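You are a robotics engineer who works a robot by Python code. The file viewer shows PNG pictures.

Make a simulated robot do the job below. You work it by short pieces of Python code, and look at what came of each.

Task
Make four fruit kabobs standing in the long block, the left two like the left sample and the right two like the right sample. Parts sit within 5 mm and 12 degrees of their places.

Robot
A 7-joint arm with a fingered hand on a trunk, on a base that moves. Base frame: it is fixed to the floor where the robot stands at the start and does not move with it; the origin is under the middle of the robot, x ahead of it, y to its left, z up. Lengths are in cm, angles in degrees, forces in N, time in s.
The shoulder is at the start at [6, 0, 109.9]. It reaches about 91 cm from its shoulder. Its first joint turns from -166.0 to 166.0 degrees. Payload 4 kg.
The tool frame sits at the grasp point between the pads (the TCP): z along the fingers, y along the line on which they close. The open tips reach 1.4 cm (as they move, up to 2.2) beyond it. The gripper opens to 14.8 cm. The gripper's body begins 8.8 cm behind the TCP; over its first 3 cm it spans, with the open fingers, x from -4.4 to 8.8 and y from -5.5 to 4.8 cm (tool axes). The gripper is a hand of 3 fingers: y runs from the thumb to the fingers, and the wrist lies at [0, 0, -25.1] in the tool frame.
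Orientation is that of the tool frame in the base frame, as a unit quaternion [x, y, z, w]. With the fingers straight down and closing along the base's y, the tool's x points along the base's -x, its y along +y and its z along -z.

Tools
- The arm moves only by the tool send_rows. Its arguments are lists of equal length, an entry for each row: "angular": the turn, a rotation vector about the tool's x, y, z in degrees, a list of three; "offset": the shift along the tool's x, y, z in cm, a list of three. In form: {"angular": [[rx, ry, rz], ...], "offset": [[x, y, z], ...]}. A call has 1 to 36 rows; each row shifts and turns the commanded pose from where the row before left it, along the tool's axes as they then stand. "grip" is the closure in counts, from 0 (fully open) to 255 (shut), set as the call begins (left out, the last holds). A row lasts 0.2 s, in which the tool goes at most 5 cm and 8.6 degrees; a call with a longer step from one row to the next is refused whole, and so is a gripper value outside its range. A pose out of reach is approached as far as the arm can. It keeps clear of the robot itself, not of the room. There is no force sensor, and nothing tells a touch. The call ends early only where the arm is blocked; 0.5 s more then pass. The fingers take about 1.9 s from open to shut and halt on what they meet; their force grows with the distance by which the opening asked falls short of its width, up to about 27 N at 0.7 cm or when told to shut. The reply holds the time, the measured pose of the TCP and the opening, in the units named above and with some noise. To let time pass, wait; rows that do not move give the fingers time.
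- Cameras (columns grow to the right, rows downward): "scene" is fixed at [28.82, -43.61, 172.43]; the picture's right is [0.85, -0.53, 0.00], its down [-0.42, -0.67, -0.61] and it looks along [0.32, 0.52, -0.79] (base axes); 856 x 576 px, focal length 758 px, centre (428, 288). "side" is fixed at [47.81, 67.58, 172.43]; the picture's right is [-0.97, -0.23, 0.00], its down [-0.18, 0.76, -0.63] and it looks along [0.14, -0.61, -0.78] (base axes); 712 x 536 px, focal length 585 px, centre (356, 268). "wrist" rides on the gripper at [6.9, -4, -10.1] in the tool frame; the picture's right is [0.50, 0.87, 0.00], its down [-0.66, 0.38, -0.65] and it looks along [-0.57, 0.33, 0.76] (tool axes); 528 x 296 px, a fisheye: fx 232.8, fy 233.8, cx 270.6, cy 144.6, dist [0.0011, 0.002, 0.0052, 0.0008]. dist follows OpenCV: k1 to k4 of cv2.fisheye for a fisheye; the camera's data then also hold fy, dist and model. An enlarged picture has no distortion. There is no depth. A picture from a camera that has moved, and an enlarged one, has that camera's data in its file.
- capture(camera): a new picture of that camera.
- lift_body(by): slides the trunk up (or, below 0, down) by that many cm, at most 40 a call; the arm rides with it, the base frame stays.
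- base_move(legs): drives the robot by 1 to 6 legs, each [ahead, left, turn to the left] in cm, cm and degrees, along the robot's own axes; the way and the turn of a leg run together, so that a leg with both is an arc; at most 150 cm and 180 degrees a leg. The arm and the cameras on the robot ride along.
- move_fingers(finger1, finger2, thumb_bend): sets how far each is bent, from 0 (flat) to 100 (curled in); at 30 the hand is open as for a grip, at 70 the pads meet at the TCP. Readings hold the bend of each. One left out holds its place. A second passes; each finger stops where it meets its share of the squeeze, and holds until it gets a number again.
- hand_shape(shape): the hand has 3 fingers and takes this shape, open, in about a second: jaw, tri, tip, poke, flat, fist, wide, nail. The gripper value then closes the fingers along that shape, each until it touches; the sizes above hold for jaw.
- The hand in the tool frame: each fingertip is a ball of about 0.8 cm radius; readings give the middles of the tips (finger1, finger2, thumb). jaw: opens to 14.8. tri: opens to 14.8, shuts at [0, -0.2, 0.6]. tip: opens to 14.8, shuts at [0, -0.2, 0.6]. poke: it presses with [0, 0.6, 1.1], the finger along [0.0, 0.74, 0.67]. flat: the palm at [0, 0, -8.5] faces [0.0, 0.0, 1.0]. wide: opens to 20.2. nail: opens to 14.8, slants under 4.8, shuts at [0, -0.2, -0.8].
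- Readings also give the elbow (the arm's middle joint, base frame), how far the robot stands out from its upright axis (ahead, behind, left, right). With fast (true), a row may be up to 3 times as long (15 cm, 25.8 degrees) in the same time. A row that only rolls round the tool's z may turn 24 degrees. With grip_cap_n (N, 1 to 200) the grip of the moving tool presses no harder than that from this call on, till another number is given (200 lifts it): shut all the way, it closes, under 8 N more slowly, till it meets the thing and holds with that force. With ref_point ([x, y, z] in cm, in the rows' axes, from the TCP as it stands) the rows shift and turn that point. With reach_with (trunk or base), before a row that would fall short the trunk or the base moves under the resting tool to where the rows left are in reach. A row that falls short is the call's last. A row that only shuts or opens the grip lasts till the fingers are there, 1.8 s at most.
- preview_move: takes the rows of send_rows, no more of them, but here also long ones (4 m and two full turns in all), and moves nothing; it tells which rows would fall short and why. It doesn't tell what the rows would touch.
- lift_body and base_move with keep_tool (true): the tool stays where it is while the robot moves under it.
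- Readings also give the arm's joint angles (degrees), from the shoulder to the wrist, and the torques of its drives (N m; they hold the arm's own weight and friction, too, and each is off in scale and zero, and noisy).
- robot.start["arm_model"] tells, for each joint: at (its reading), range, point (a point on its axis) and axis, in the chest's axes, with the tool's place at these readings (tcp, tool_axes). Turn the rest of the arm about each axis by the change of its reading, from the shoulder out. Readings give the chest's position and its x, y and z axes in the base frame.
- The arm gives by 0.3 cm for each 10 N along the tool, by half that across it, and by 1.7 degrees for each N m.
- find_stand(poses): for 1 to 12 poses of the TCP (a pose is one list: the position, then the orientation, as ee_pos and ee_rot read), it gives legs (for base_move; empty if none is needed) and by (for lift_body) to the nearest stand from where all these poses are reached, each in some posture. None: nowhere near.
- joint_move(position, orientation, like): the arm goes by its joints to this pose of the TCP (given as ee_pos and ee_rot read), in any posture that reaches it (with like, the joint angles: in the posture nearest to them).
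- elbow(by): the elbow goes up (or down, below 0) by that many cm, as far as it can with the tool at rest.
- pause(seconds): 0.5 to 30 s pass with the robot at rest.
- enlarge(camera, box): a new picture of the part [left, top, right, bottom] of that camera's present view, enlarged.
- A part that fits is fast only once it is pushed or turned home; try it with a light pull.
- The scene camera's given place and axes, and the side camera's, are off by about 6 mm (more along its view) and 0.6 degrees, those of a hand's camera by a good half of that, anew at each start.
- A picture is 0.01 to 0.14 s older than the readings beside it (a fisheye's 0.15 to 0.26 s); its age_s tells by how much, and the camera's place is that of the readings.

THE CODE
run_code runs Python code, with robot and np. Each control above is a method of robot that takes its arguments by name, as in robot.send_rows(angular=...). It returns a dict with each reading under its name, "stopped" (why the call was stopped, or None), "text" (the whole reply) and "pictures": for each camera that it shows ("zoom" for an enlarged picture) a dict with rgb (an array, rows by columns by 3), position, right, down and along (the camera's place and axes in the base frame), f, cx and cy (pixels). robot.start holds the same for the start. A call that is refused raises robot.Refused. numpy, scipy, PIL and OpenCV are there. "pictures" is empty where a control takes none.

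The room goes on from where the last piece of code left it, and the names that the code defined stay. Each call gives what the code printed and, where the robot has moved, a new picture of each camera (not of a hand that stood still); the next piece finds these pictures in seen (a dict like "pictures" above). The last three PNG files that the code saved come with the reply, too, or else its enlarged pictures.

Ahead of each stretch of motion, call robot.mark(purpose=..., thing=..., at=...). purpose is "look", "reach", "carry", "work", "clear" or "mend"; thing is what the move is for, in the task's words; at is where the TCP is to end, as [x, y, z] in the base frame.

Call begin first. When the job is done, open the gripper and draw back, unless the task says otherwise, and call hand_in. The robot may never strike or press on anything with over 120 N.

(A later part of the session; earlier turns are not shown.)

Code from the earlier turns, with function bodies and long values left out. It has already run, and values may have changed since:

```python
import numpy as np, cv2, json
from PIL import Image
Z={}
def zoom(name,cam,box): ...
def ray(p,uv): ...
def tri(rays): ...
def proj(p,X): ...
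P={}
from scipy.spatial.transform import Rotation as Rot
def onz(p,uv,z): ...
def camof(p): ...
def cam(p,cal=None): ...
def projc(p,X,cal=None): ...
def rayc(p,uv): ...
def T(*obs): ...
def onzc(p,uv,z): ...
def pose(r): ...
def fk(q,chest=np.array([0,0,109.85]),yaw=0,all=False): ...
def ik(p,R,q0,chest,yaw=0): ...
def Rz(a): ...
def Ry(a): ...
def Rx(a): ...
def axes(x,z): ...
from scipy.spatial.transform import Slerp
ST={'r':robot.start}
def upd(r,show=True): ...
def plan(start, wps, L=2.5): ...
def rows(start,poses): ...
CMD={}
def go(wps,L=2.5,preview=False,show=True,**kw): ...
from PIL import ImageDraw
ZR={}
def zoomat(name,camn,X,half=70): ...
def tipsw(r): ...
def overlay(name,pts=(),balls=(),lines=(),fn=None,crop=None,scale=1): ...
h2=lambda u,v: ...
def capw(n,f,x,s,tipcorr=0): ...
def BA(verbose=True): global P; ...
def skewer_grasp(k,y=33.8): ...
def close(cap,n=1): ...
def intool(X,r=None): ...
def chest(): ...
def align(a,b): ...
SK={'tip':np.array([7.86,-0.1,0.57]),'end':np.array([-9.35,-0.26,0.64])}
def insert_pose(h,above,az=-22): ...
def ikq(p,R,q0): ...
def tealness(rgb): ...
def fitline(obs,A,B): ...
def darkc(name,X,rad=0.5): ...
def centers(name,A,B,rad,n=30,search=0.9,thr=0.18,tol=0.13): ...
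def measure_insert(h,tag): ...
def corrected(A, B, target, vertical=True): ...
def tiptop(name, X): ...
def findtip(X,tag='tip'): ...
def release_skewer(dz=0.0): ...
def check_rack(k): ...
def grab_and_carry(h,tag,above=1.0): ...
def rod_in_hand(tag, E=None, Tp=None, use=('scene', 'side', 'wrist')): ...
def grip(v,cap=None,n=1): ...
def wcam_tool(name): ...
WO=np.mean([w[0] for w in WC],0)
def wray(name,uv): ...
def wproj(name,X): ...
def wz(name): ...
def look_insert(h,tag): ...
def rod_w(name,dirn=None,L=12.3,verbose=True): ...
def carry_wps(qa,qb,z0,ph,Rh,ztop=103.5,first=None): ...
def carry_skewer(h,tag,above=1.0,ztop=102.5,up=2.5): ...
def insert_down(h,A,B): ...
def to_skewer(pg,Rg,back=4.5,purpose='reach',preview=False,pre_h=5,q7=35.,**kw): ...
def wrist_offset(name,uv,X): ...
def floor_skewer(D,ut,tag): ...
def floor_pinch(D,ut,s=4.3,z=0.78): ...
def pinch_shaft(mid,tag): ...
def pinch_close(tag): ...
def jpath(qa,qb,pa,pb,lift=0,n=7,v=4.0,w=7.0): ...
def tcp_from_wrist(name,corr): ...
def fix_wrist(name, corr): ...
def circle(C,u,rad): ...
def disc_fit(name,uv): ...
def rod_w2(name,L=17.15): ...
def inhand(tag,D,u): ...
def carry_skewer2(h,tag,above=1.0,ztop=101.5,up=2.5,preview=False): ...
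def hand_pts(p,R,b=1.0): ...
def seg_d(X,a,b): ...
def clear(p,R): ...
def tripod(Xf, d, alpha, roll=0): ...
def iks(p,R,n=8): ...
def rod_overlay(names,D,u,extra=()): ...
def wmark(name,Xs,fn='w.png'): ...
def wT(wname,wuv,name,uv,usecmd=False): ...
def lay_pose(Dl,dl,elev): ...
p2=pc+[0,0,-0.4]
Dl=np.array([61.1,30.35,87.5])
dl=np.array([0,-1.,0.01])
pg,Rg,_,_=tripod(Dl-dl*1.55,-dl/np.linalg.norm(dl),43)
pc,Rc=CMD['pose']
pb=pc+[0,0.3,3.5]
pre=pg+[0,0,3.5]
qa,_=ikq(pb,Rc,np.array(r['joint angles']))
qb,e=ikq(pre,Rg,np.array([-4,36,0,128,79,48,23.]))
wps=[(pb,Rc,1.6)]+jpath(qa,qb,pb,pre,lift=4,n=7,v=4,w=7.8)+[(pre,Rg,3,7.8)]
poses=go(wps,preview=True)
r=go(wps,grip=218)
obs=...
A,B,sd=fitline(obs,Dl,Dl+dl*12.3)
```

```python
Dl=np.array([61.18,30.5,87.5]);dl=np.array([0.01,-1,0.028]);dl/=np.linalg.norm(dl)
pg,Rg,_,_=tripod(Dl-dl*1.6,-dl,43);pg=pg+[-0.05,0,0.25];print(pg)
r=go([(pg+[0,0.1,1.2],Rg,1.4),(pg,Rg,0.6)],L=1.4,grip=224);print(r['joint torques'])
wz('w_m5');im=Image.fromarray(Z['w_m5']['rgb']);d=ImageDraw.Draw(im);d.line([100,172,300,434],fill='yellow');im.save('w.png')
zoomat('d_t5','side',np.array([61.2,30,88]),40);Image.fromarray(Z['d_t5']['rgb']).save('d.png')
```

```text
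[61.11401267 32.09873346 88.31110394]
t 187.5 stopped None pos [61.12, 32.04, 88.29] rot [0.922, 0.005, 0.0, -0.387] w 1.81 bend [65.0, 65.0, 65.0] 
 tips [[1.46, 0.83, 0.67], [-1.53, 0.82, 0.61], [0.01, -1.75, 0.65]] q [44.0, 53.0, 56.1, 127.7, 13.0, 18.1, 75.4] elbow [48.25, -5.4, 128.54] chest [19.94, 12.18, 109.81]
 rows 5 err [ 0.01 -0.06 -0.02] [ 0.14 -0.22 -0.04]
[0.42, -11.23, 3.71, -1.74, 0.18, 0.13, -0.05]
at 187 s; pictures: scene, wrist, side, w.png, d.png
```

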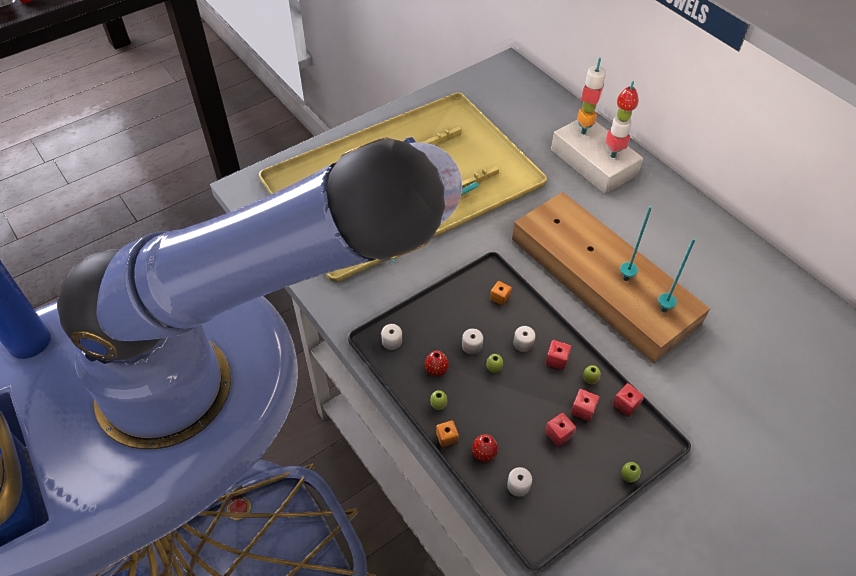

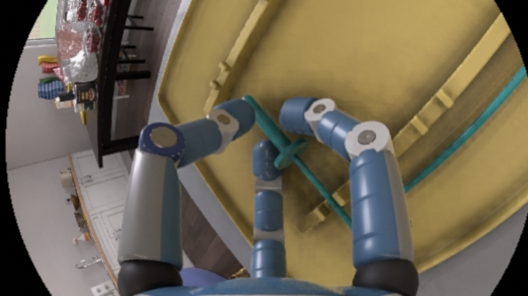

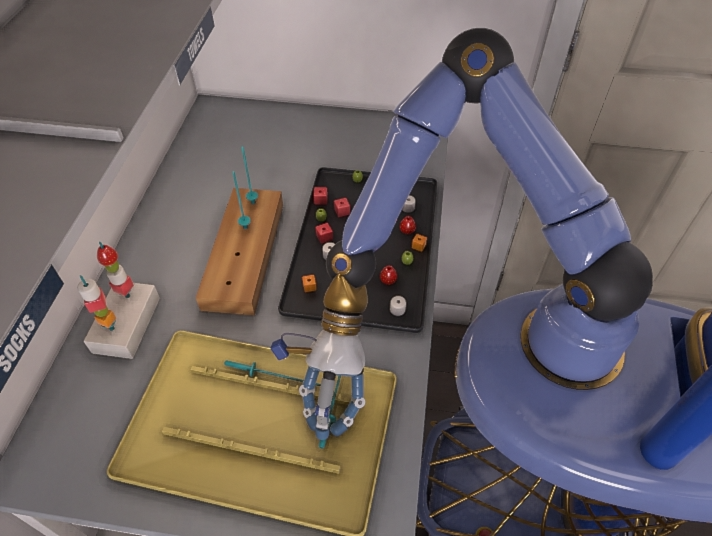

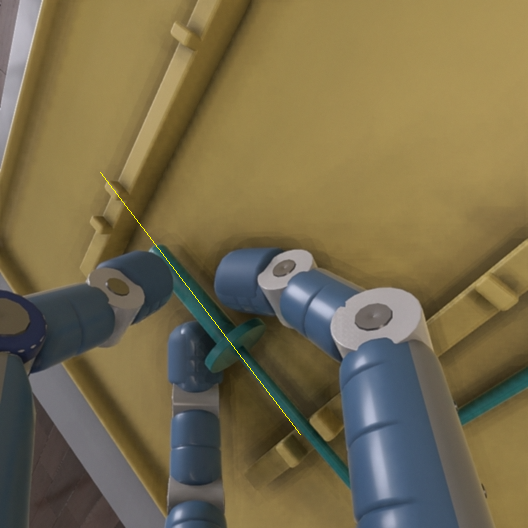

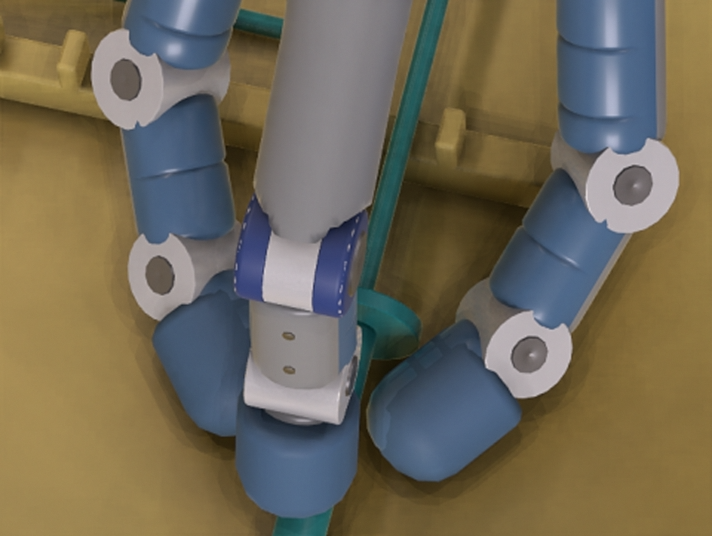

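```python
r=grip(255,5);r=upd(robot.pause(seconds=0.5));wz('w_m6');Image.fromarray(Z['w_m6']['rgb']).save('w0.png')
if r['gripper_width']<1.0 and r['gripper_width']>0.5:
    pc,Rc=CMD['pose'];robot.mark(purpose='carry',thing='skewer',at=(pc+[0,0,2.2]).tolist())
    r=go([(pc+[0,0,2.2],Rc,1.0)],L=1.5)
zoom('w_m7','wrist',[180,0,476,296]);ZR['w_m7']=ST['r'];Image.fromarray(Z['w_m7']['rgb']).save('w.png')
zoomat('d_t5','side',np.array([61.2,27,90]),75);Image.fromarray(Z['d_t5']['rgb']).save('d.png')
```

```text
t 188.6 stopped None pos [61.11, 32.03, 88.29] rot [0.922, 0.005, 0.0, -0.387] w 0.56 bend [68.0, 69.0, 69.0] 
 tips [[1.08, 0.48, 0.54], [-0.95, 0.42, 0.62], [0.02, -0.73, 0.52]] q [44.0, 52.9, 56.1, 127.7, 13.0, 18.1, 75.4] elbow [48.11, -4.87, 128.58] chest [19.93, 12.18, 109.81]
t 189.1 stopped None pos [61.11, 32.03, 88.29] rot [0.922, 0.005, 0.0, -0.387] w 0.51 bend [68.0, 69.0, 69.0] 
 tips [[1.1, 0.38, 0.6], [-0.95, 0.42, 0.62], [0.02, -0.73, 0.52]] q [44.0, 52.9, 56.1, 127.7, 13.0, 18.1, 75.4] elbow [48.11, -4.87, 128.58] chest [19.93, 12.18, 109.81]
t 190.1 stopped None pos [61.07, 31.95, 90.49] rot [0.922, 0.006, -0.001, -0.386] w 0.51 bend [68.0, 69.0, 69.0] 
 tips [[1.1, 0.38, 0.6], [-0.95, 0.42, 0.62], [0.02, -0.88, 0.4]] q [45.7, 49.4, 58.5, 128.2, 14.6, 20.6, 76.5] elbow [46.8, -4.83, 130.28] chest [19.93, 12.18, 109.81]
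 rows 4 err [-0.04 -0.15 -0.02] [ 0.04 -0.16  0.11]
at 190 s; pictures: scene, wrist, side, w0.png, w.png, d.png
```

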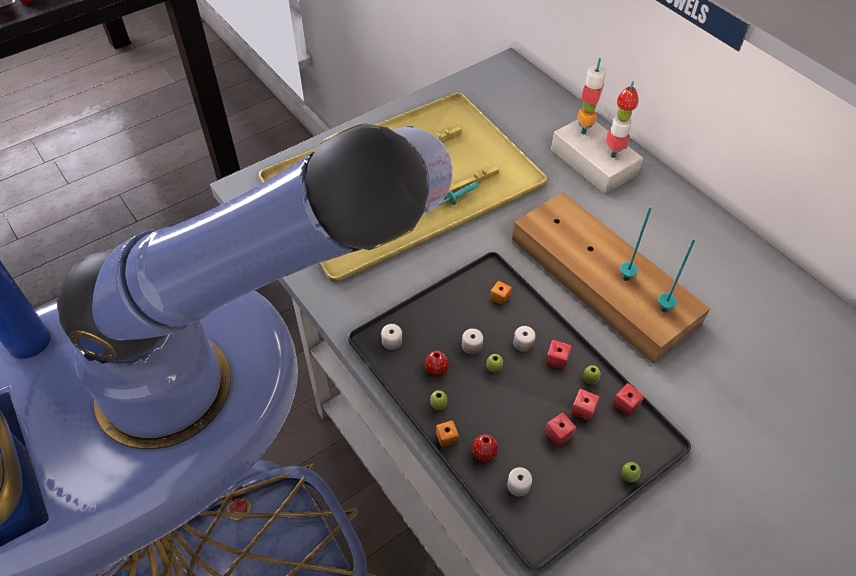

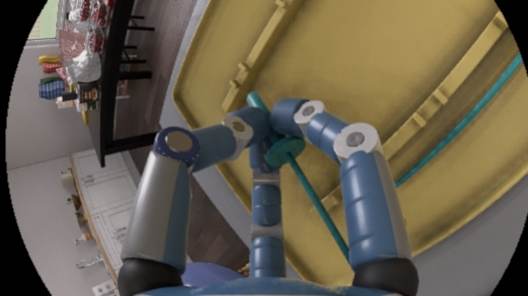

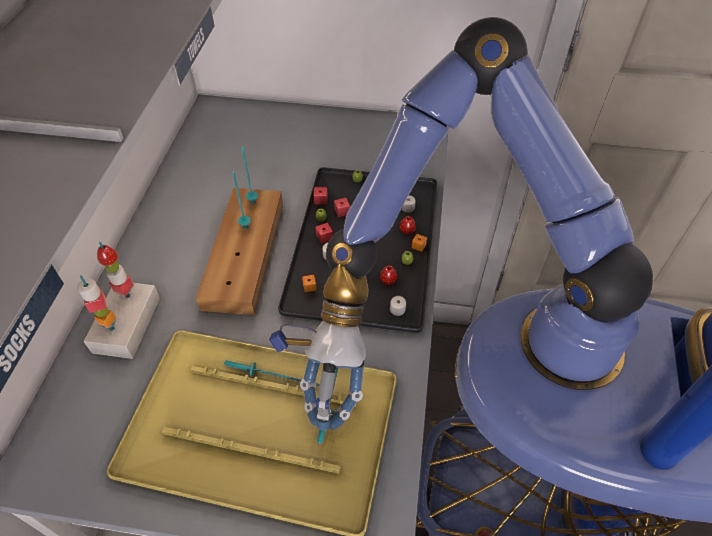

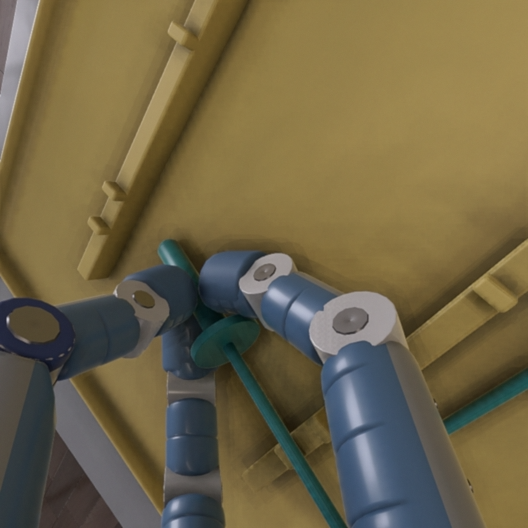

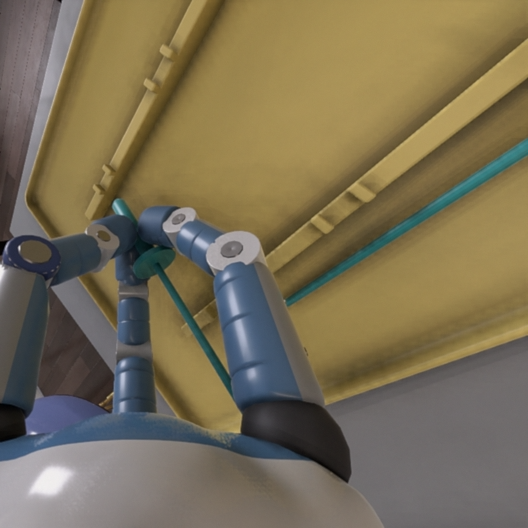

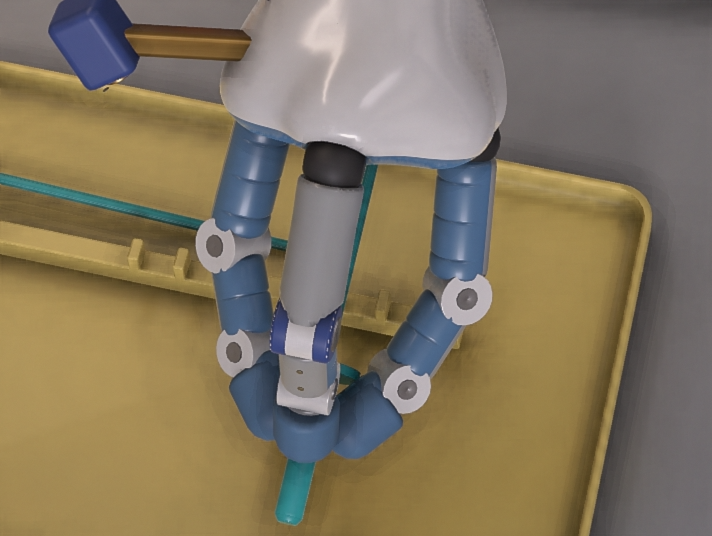

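```python
wz('w_m8');Image.fromarray(Z['w_m8']['rgb']).save('w.png')
def onx(name,uv,x=0.0):
    d=wray(name,np.array(uv,float));return WO+d*(x-WO[0])/d[0]
for uv in((168,248),(227,342),(330,510)): print(onx('w_m6',uv).round(2))
print(wT('w_m7',(120,205),'d_t5',(290,514)))
e=onx('w_m6',(168,248));s=onx('w_m6',(330,510));uu=(s-e)/np.linalg.norm(s-e);print(uu,np.degrees(np.arccos(-uu[2])))
```

```text
[ 0.   -1.06  3.73]
[ 0.    1.36 -0.42]
[ 0.    4.16 -5.38]
(array([61.27544325, 35.08493027, 88.89206513]), array([ 0.23810688, -1.05916945,  3.35333502]), array([0.06, 0.06]))
[ 0.          0.4975062  -0.86746042] 29.83514807475011
at 190 s; pictures: w.png
```

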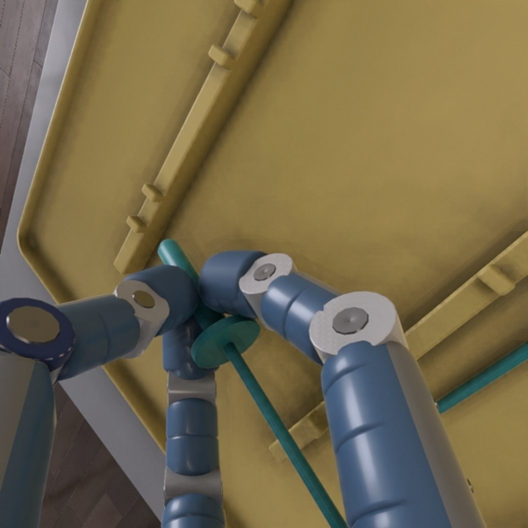

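```python
SK['end']=np.array([0.15,-1.15,3.62]);uu=np.array([0,0.49,-0.872]);SK['tip']=SK['end']+17.25*uu
def pencil_pose(h,above,az=155):
    a=np.radians(az);y=-np.array([np.cos(a),np.sin(a),0]);z=np.array([0,0,-1.]);R=np.stack([np.cross(y,z),y,z],1)
    R=align(R@(SK['tip']-SK['end']),[0,0,1])@R
    return np.array(h)+[0,0,above]-R@SK['end'],R
ph,Rh=pencil_pose(P['h2'],1.3);print(ph,(ph-25.1*Rh[:,2]),clear(ph,Rh),iks(ph,Rh))
pc,Rc=CMD['pose'];sl=Slerp([0,1],Rot.from_matrix([Rc,Rh]));print(np.degrees(Rot.from_matrix(Rc.T@Rh).magnitude()))
wps=[(pc+[1,-0.5,4],sl(0.1).as_matrix(),2.5,7),(np.array([76,16,99.]),sl(0.7).as_matrix(),4.2,7),(ph+[-1,1,2.5],Rh,4,7),(ph,Rh,1.8)]
poses=go(wps,preview=True)
for p,R in poses: print(p.round(1),(p+R@SK['end']).round(1),(p-25.1*R[:,2]).round(1),{k:float(v) for k,v in clear(p,R).items()})
```

```text
[84.82295999  4.46830814 95.09507141] [ 73.67897704   9.66483273 116.97697663] {'h3': np.float64(2.9), 'h4': np.float64(9.0), 'smp': np.float64(14.1), 'z': np.float64(92.6)} [[1.0, 33.0, -2.0, 99.0, -26.0, 22.0, 44.0], [4.0, 33.0, 2.0, 99.0, 149.0, -23.0, -132.0]]
95.4876677759338
18 rows: every row is in reach
fingertips at the last pose, as now bent (base frame): [[85.9, 5.1, 94.9], [85.0, 3.3, 94.9], [84.4, 4.6, 94.5]]
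[61.2 32.  91. ] [61.3 35.4 89.3] [ 61.5  14.4 108.9] {'h3': 26.5, 'h4': 31.3, 'smp': 28.2, 'z': 88.9}
[61.6 31.8 92.4] [61.7 35.1 90.5] [ 62.  15. 111.] {'h3': 26.8, 'h4': 31.6, 'smp': 28.0, 'z': 90.2}
[62.6 31.  94. ] [62.5 34.1 91.9] [ 63.   15.5 113.8] {'h3': 27.0, 'h4': 31.9, 'smp': 27.4, 'z': 91.8}
[64.  29.5 95.1] [63.8 32.4 92.7] [ 64.3  15.7 116.1] {'h3': 26.9, 'h4': 31.8, 'smp': 26.7, 'z': 92.9}
[65.7 27.6 95.7] [65.5 30.3 93. ] [ 65.7  15.6 117.7] {'h3': 26.4, 'h4': 31.5, 'smp': 25.7, 'z': 93.4}
[67.4 25.7 96.2] [67.1 28.2 93.3] [ 67.   15.6 119.2] {'h3': 25.4, 'h4': 31.1, 'smp': 24.8, 'z': 94.0}
[69.1 23.8 96.8] [68.8 26.  93.7] [ 68.1  15.6 120.5] {'h3': 24.0, 'h4': 29.8, 'smp': 23.7, 'z': 94.6}
[70.8 21.9 97.3] [70.5 23.8 94. ] [ 69.   15.6 121.6] {'h3': 22.6, 'h4': 28.5, 'smp': 22.3, 'z': 95.2}
[72.5 20.  97.9] [72.3 21.6 94.4] [ 69.7  15.6 122.4] {'h3': 21.0, 'h4': 27.1, 'smp': 21.0, 'z': 95.9}
[74.2 18.  98.4] [74.1 19.4 94.8] [ 70.3  15.6 123.1] {'h3': 19.4, 'h4': 25.5, 'smp': 19.7, 'z': 96.5}
[75.9 15.9 98.7] [76. 17. 95.] [ 70.8  15.2 123.3] {'h3': 17.0, 'h4': 22.8, 'smp': 18.3, 'z': 96.9}
[77.8 13.6 98.7] [78.  14.3 94.9] [ 71.3  14.5 122.9] {'h3': 14.0, 'h4': 19.9, 'smp': 16.9, 'z': 96.6}
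[79.7 11.  98.3] [80.  11.4 94.6] [ 71.8  13.5 122. ] {'h3': 10.9, 'h4': 16.8, 'smp': 15.8, 'z': 96.1}
[81.6  8.5 98. ] [82.1  8.6 94.2] [ 72.2  12.3 121. ] {'h3': 7.9, 'h4': 13.8, 'smp': 14.9, 'z': 95.6}
[83.2  6.4 97.3] [83.9  6.3 93.6] [ 72.7  11.1 119.6] {'h3': 5.3, 'h4': 11.3, 'smp': 14.4, 'z': 94.9}
[84.3  5.1 96.3] [85.   4.9 92.6] [ 73.2  10.2 118.2] {'h3': 3.7, 'h4': 9.8, 'smp': 14.2, 'z': 93.8}
[84.7  4.6 95.4] [85.5  4.4 91.7] [ 73.5   9.8 117.3] {'h3': 3.1, 'h4': 9.2, 'smp': 14.1, 'z': 92.9}
[84.8  4.5 95.1] [85.6  4.3 91.4] [ 73.7   9.7 117. ] {'h3': 2.9, 'h4': 9.0, 'smp': 14.1, 'z': 92.6}
at 190 s; pictures: scene, wrist, side
```

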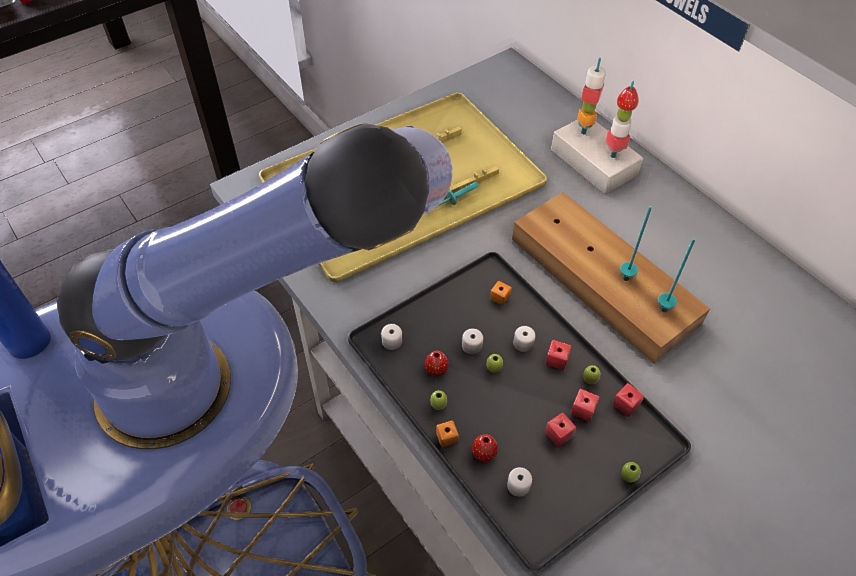

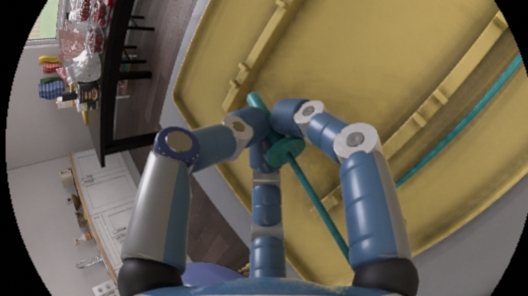

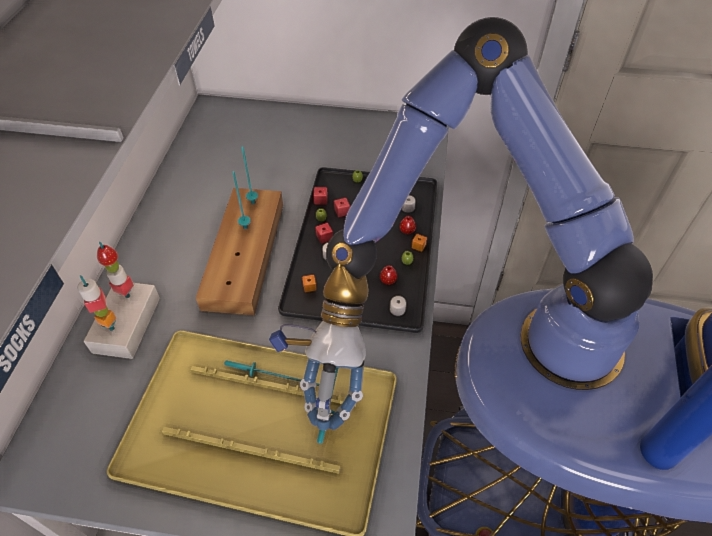

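```python
robot.mark(purpose='carry',thing='skewer',at=ph.tolist())
r=go(wps)
p,R=pose(r);E=p+R@SK['end'];Tp=p+R@SK['tip']
zoomat('s_i','scene',E+[0,0,7],100);zoomat('d_i','side',E+[0,0,7],80)
for s in'sd': overlay(s+'_i',pts=[E,Tp,P['h2']],fn=s+'.png')
wmark(wz('w_i'),(P['h2'],P['h1'],E))
```

```text
t 194.2 stopped None pos [84.8, 4.3, 95.17] rot [0.817, 0.519, 0.135, 0.214] w 0.46 bend [68.0, 69.0, 69.0] 
 tips [[1.1, 0.38, 0.6], [-0.98, 0.39, 0.69], [-0.03, -0.81, 0.49]] q [23.1, 36.0, 27.0, 98.9, -56.0, 31.1, 65.7] elbow [47.07, 4.84, 135.1] chest [19.95, 12.17, 109.85]
 rows 18 err [-0.02 -0.17  0.07] [-0.07  0.07 -0.17]
at 194 s; pictures: scene, wrist, side, s.png, d.png, w.png
```

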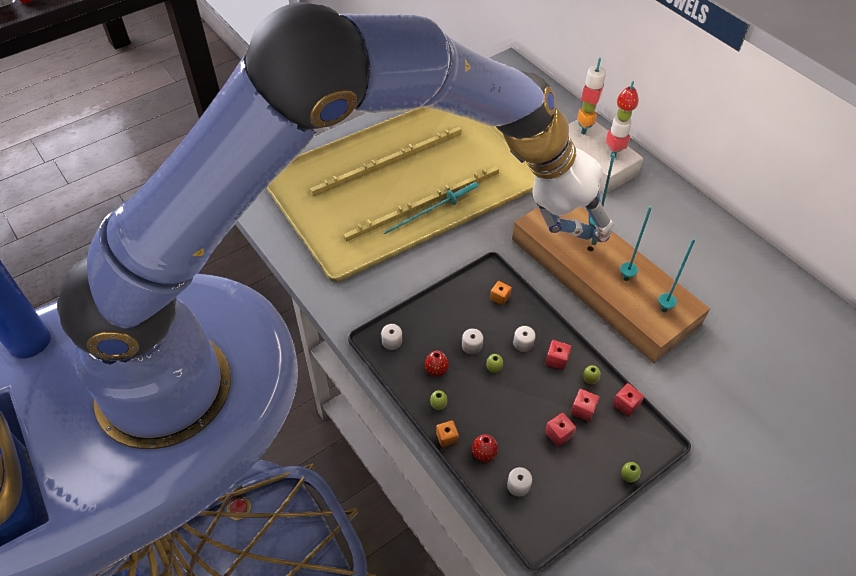

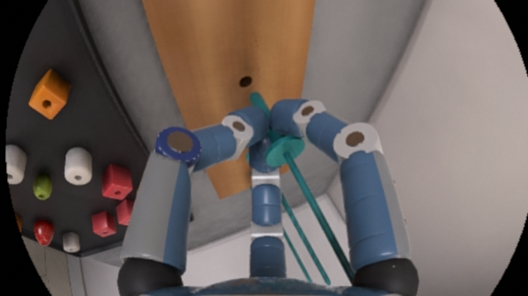

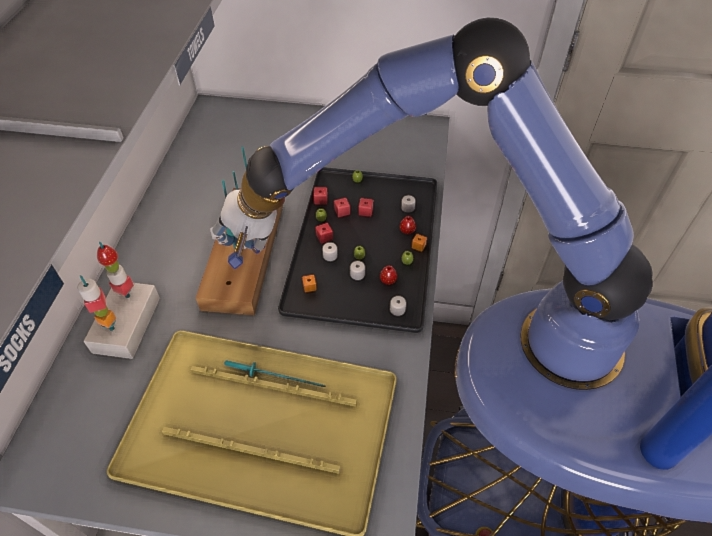

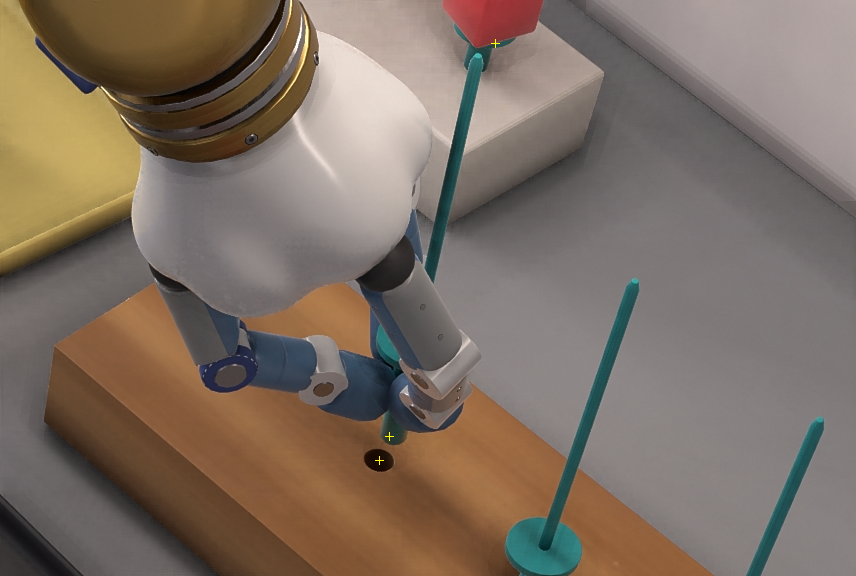

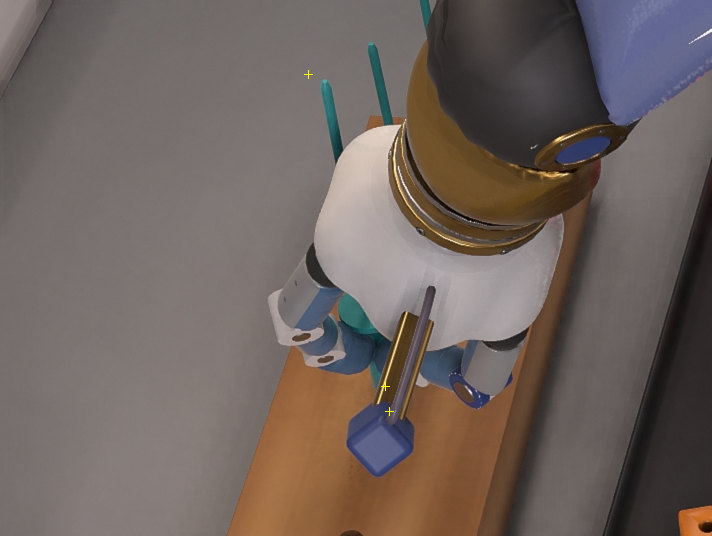

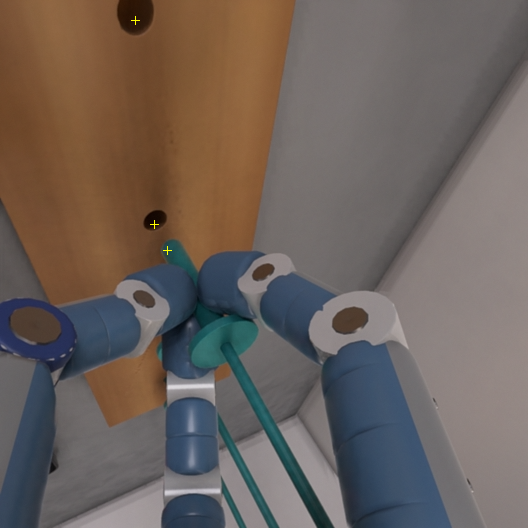

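```python
t0=T(('s_i',(477,54)),('d_i',(325,81)));print(t0)
tp=findtip(t0[0]);print(tp)
zoomat('s_e','scene',E,36);zoom('w_e','wrist',[215,55,295,135]);ZR['w_e']=ST['r']
overlay('s_e',pts=[P['h2']],fn='s.png');wmark('w_e',(P['h2'],))
print(Z['w_e']['rgb'].shape)
```

```text
(array([ 84.95143284,   4.15940824, 108.55986161]), [np.float64(0.0018767511395300206), np.float64(0.001876751139544389)])
(array([ 85.43314056,   3.921105  , 108.64737845]), [np.float64(0.44732123263126217), np.float64(0.44732123263125106)])
(528, 528, 3)
at 194 s; pictures: s.png, w.png
```

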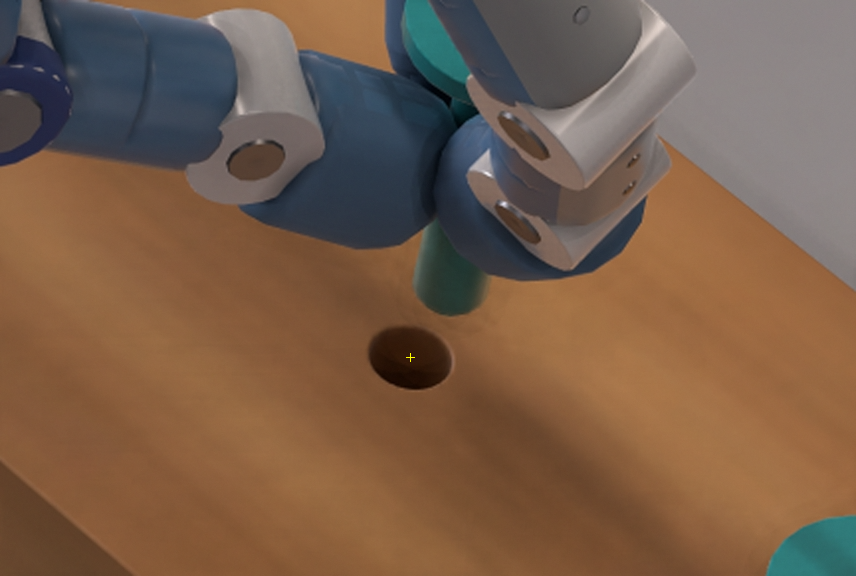

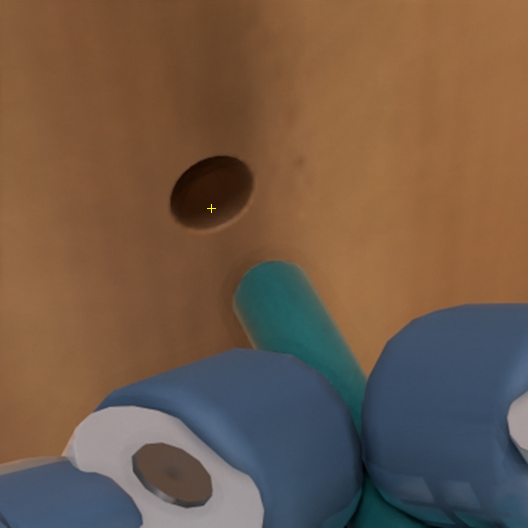

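```python
def end_rel(wname,w_end,w_hole,sname,s_end,H):
    pc,Rc=CMD['pose'];o=pc+Rc@WO;dh=Rc@wray(wname,np.array(w_hole,float));dh/=np.linalg.norm(dh)
    o2=H-dh*((H-o)@dh);de=Rc@wray(wname,np.array(w_end,float))
    X,e=tri([(o2,de/np.linalg.norm(de)),rayc(Z[sname],s_end)]);print('cam shift',(o2-o).round(2),'end',X.round(2),np.round(e,2),'rel',(X-H).round(2));return X
A=end_rel('w_e',(268,290),(212,194),'s_e',(450,291),P['h2']);B=t0[0];print(np.linalg.norm(B-A),onzc(Z['s_e'],(450,291),B[2]-17.22))
```

```text
cam shift [-0.04 -0.12  0.09] end [85.68  4.03 91.48] [0. 0.] rel [ 0.09 -0.24  1.4 ]
17.098829251403075 [85.76745995  4.11367197 91.33986161]
at 194 s; pictures: none, as the robot has not moved
```

```python
A=np.array([85.72,4.08,91.40])
p2,R2=corrected(A,B,P['h2']+[0,0,0.3])
r=go([(p2,R2,0.7,2)],L=1.3)
zoomat('s_e','scene',P['h2']+[0,0,0.8],36);zoom('w_e','wrist',[215,55,295,135]);ZR['w_e']=ST['r']
overlay('s_e',pts=[P['h2'],P['h2']+[0,0,0.3]],fn='s.png');wmark('w_e',(P['h2'],P['h2']+[0,0,0.3]))
```

```text
t 195.2 stopped None pos [84.64, 4.5, 94.15] rot [0.82, 0.523, 0.119, 0.202] w 0.47 bend [68.0, 69.0, 69.0] 
 tips [[1.1, 0.38, 0.6], [-0.98, 0.39, 0.69], [-0.03, -0.81, 0.49]] q [22.9, 38.0, 27.8, 96.8, -54.3, 33.9, 63.4] elbow [48.03, 4.35, 134.17] chest [19.93, 12.18, 109.85]
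 rows 3 err [-0.21 -0.15  0.04] [-0.16 -0.14 -0.18]
at 195 s; pictures: scene, wrist, side, s.png, w.png
```

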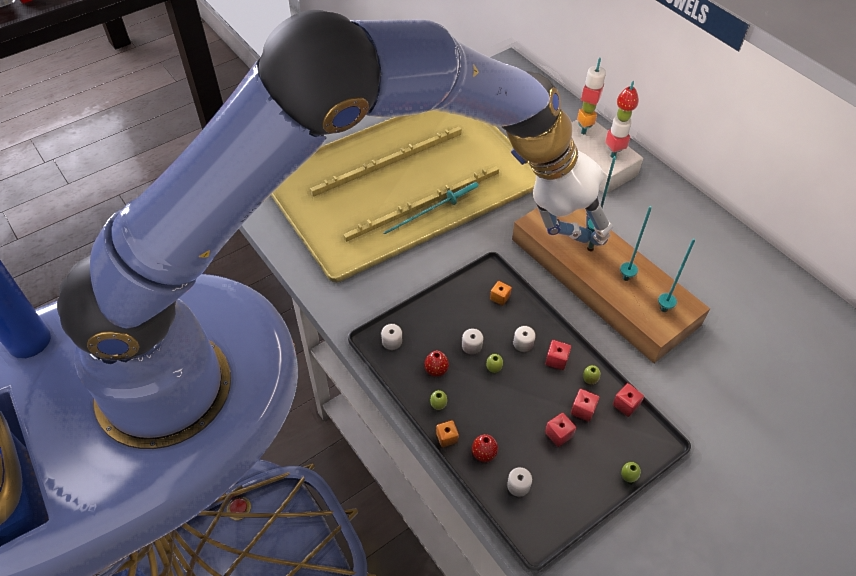

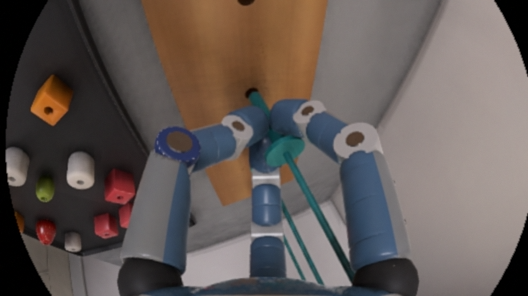

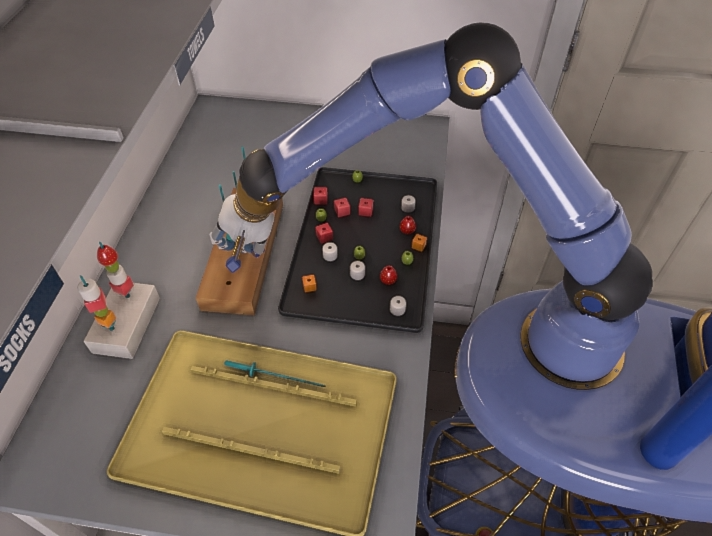

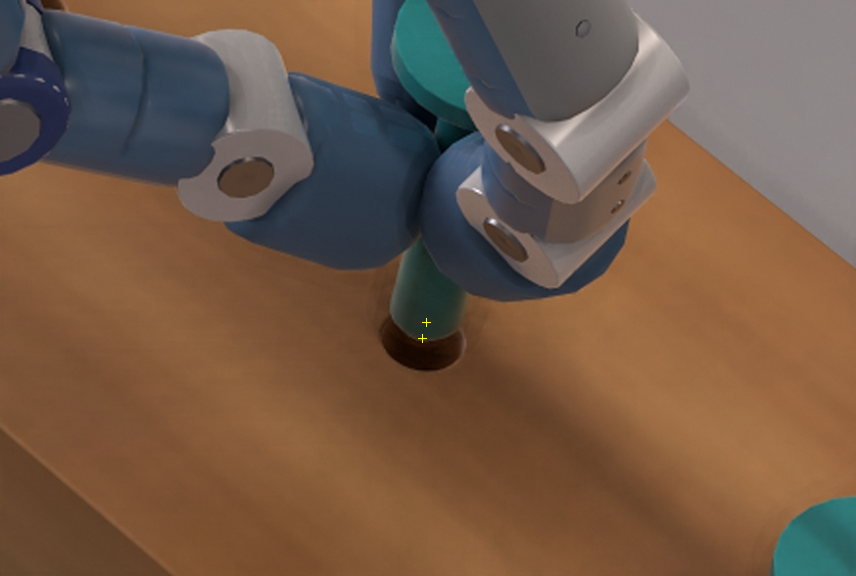

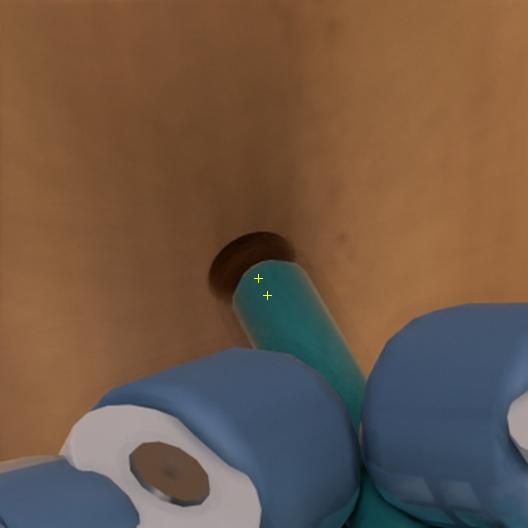

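```python
pc,Rc=CMD['pose'];p2=pc+[0,0,-2.15]
robot.mark(purpose='carry',thing='skewer',at=p2.tolist());print(ST['r']['joint torques'])
r=go([(pc+[0,0,-0.7],Rc,0.4),(p2,Rc,0.6)],L=1.3);print(r['joint torques'])
zoomat('s_i','scene',P['h2']+[0,0,8],100);zoomat('d_i','side',P['h2']+[0,0,8],80)
for s in'sd': overlay(s+'_i',pts=[P['h2']+[0,0,15.5]],fn=s+'.png')
wz('w_i');Image.fromarray(Z['w_i']['rgb']).save('w.png')
```

```text
[0.42, -14.97, 1.23, -4.94, -0.26, -0.23, -0.02]
t 196.7 stopped None pos [84.91, 4.58, 92.09] rot [0.82, 0.523, 0.117, 0.203] w 0.47 bend [68.0, 69.0, 69.0] 
 tips [[1.1, 0.38, 0.6], [-0.98, 0.39, 0.69], [-0.03, -0.81, 0.49]] q [21.2, 39.7, 25.2, 97.5, -56.7, 31.3, 66.3] elbow [48.96, 5.06, 133.47] chest [19.94, 12.18, 109.85]
 rows 6 err [ 0.06 -0.07  0.13] [-0.37 -0.01 -0.24]
[0.19, -15.02, 1.13, -5.16, -0.26, -0.18, 0.0]
at 197 s; pictures: scene, wrist, side, s.png, d.png, w.png
```

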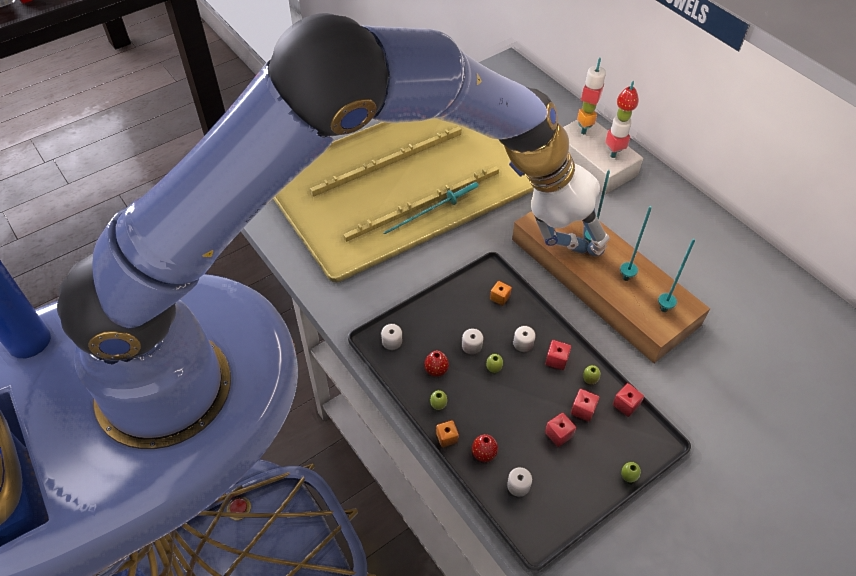

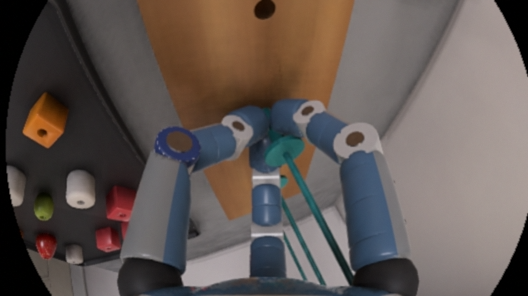

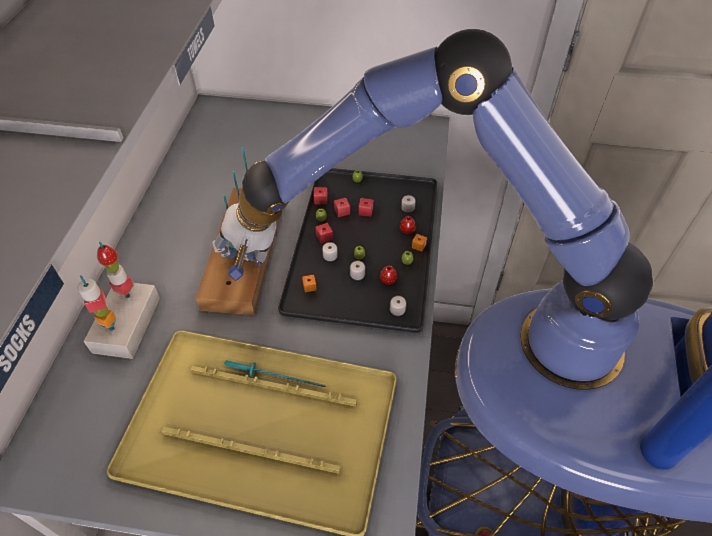

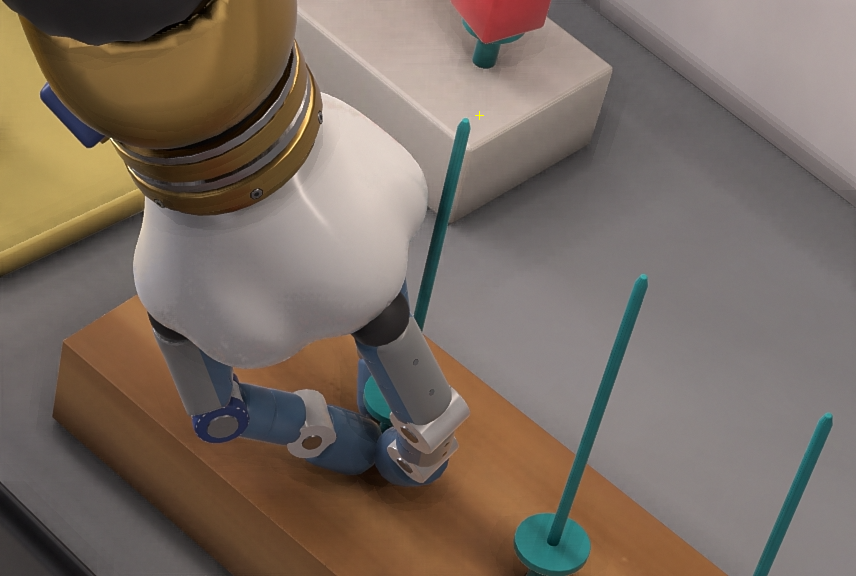

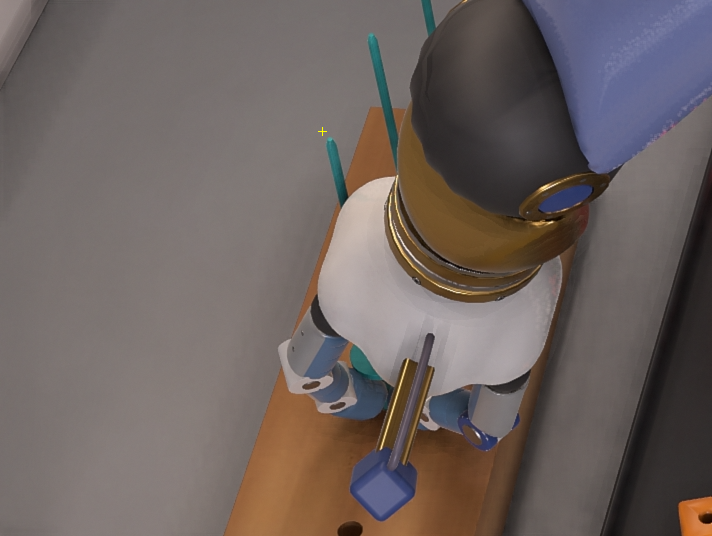

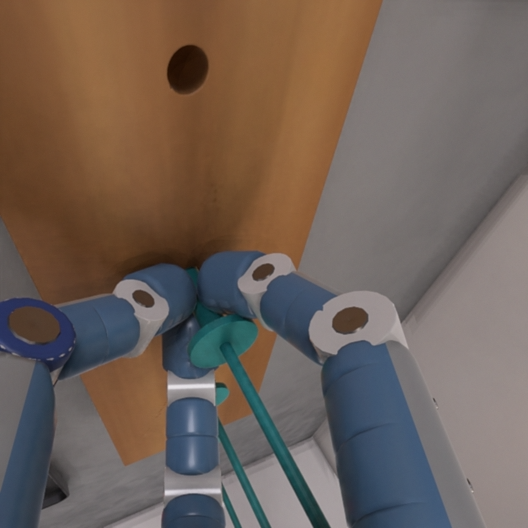

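```python
pc,Rc=CMD['pose'];robot.mark(purpose='clear',thing='skewer',at=(pc+[-3,1.5,4]).tolist())
r=grip(222);print(r['joint torques'])
zoomat('s_i','scene',P['h2']+[0,0,8],100);zoomat('d_i','side',P['h2']+[0,0,8],80)
for s in'sd': overlay(s+'_i',pts=[P['h2']+[0,0,14.21]],fn=s+'.png')
wz('w_i');Image.fromarray(Z['w_i']['rgb']).save('w.png')
```

```text
t 198.2 stopped None pos [84.96, 4.43, 92.15] rot [0.819, 0.522, 0.119, 0.203] w 2.0 bend [65.0, 65.0, 65.0] 
 tips [[1.62, 0.77, 0.64], [-1.6, 0.71, 0.6], [0.03, -1.48, 0.47]] q [21.3, 39.6, 25.3, 97.5, -56.6, 31.3, 66.2] elbow [48.85, 4.57, 133.62] chest [19.9, 12.17, 109.82]
[0.26, -13.52, 1.19, -3.64, 0.12, 0.17, -0.06]
at 198 s; pictures: scene, wrist, side, s.png, d.png, w.png
```

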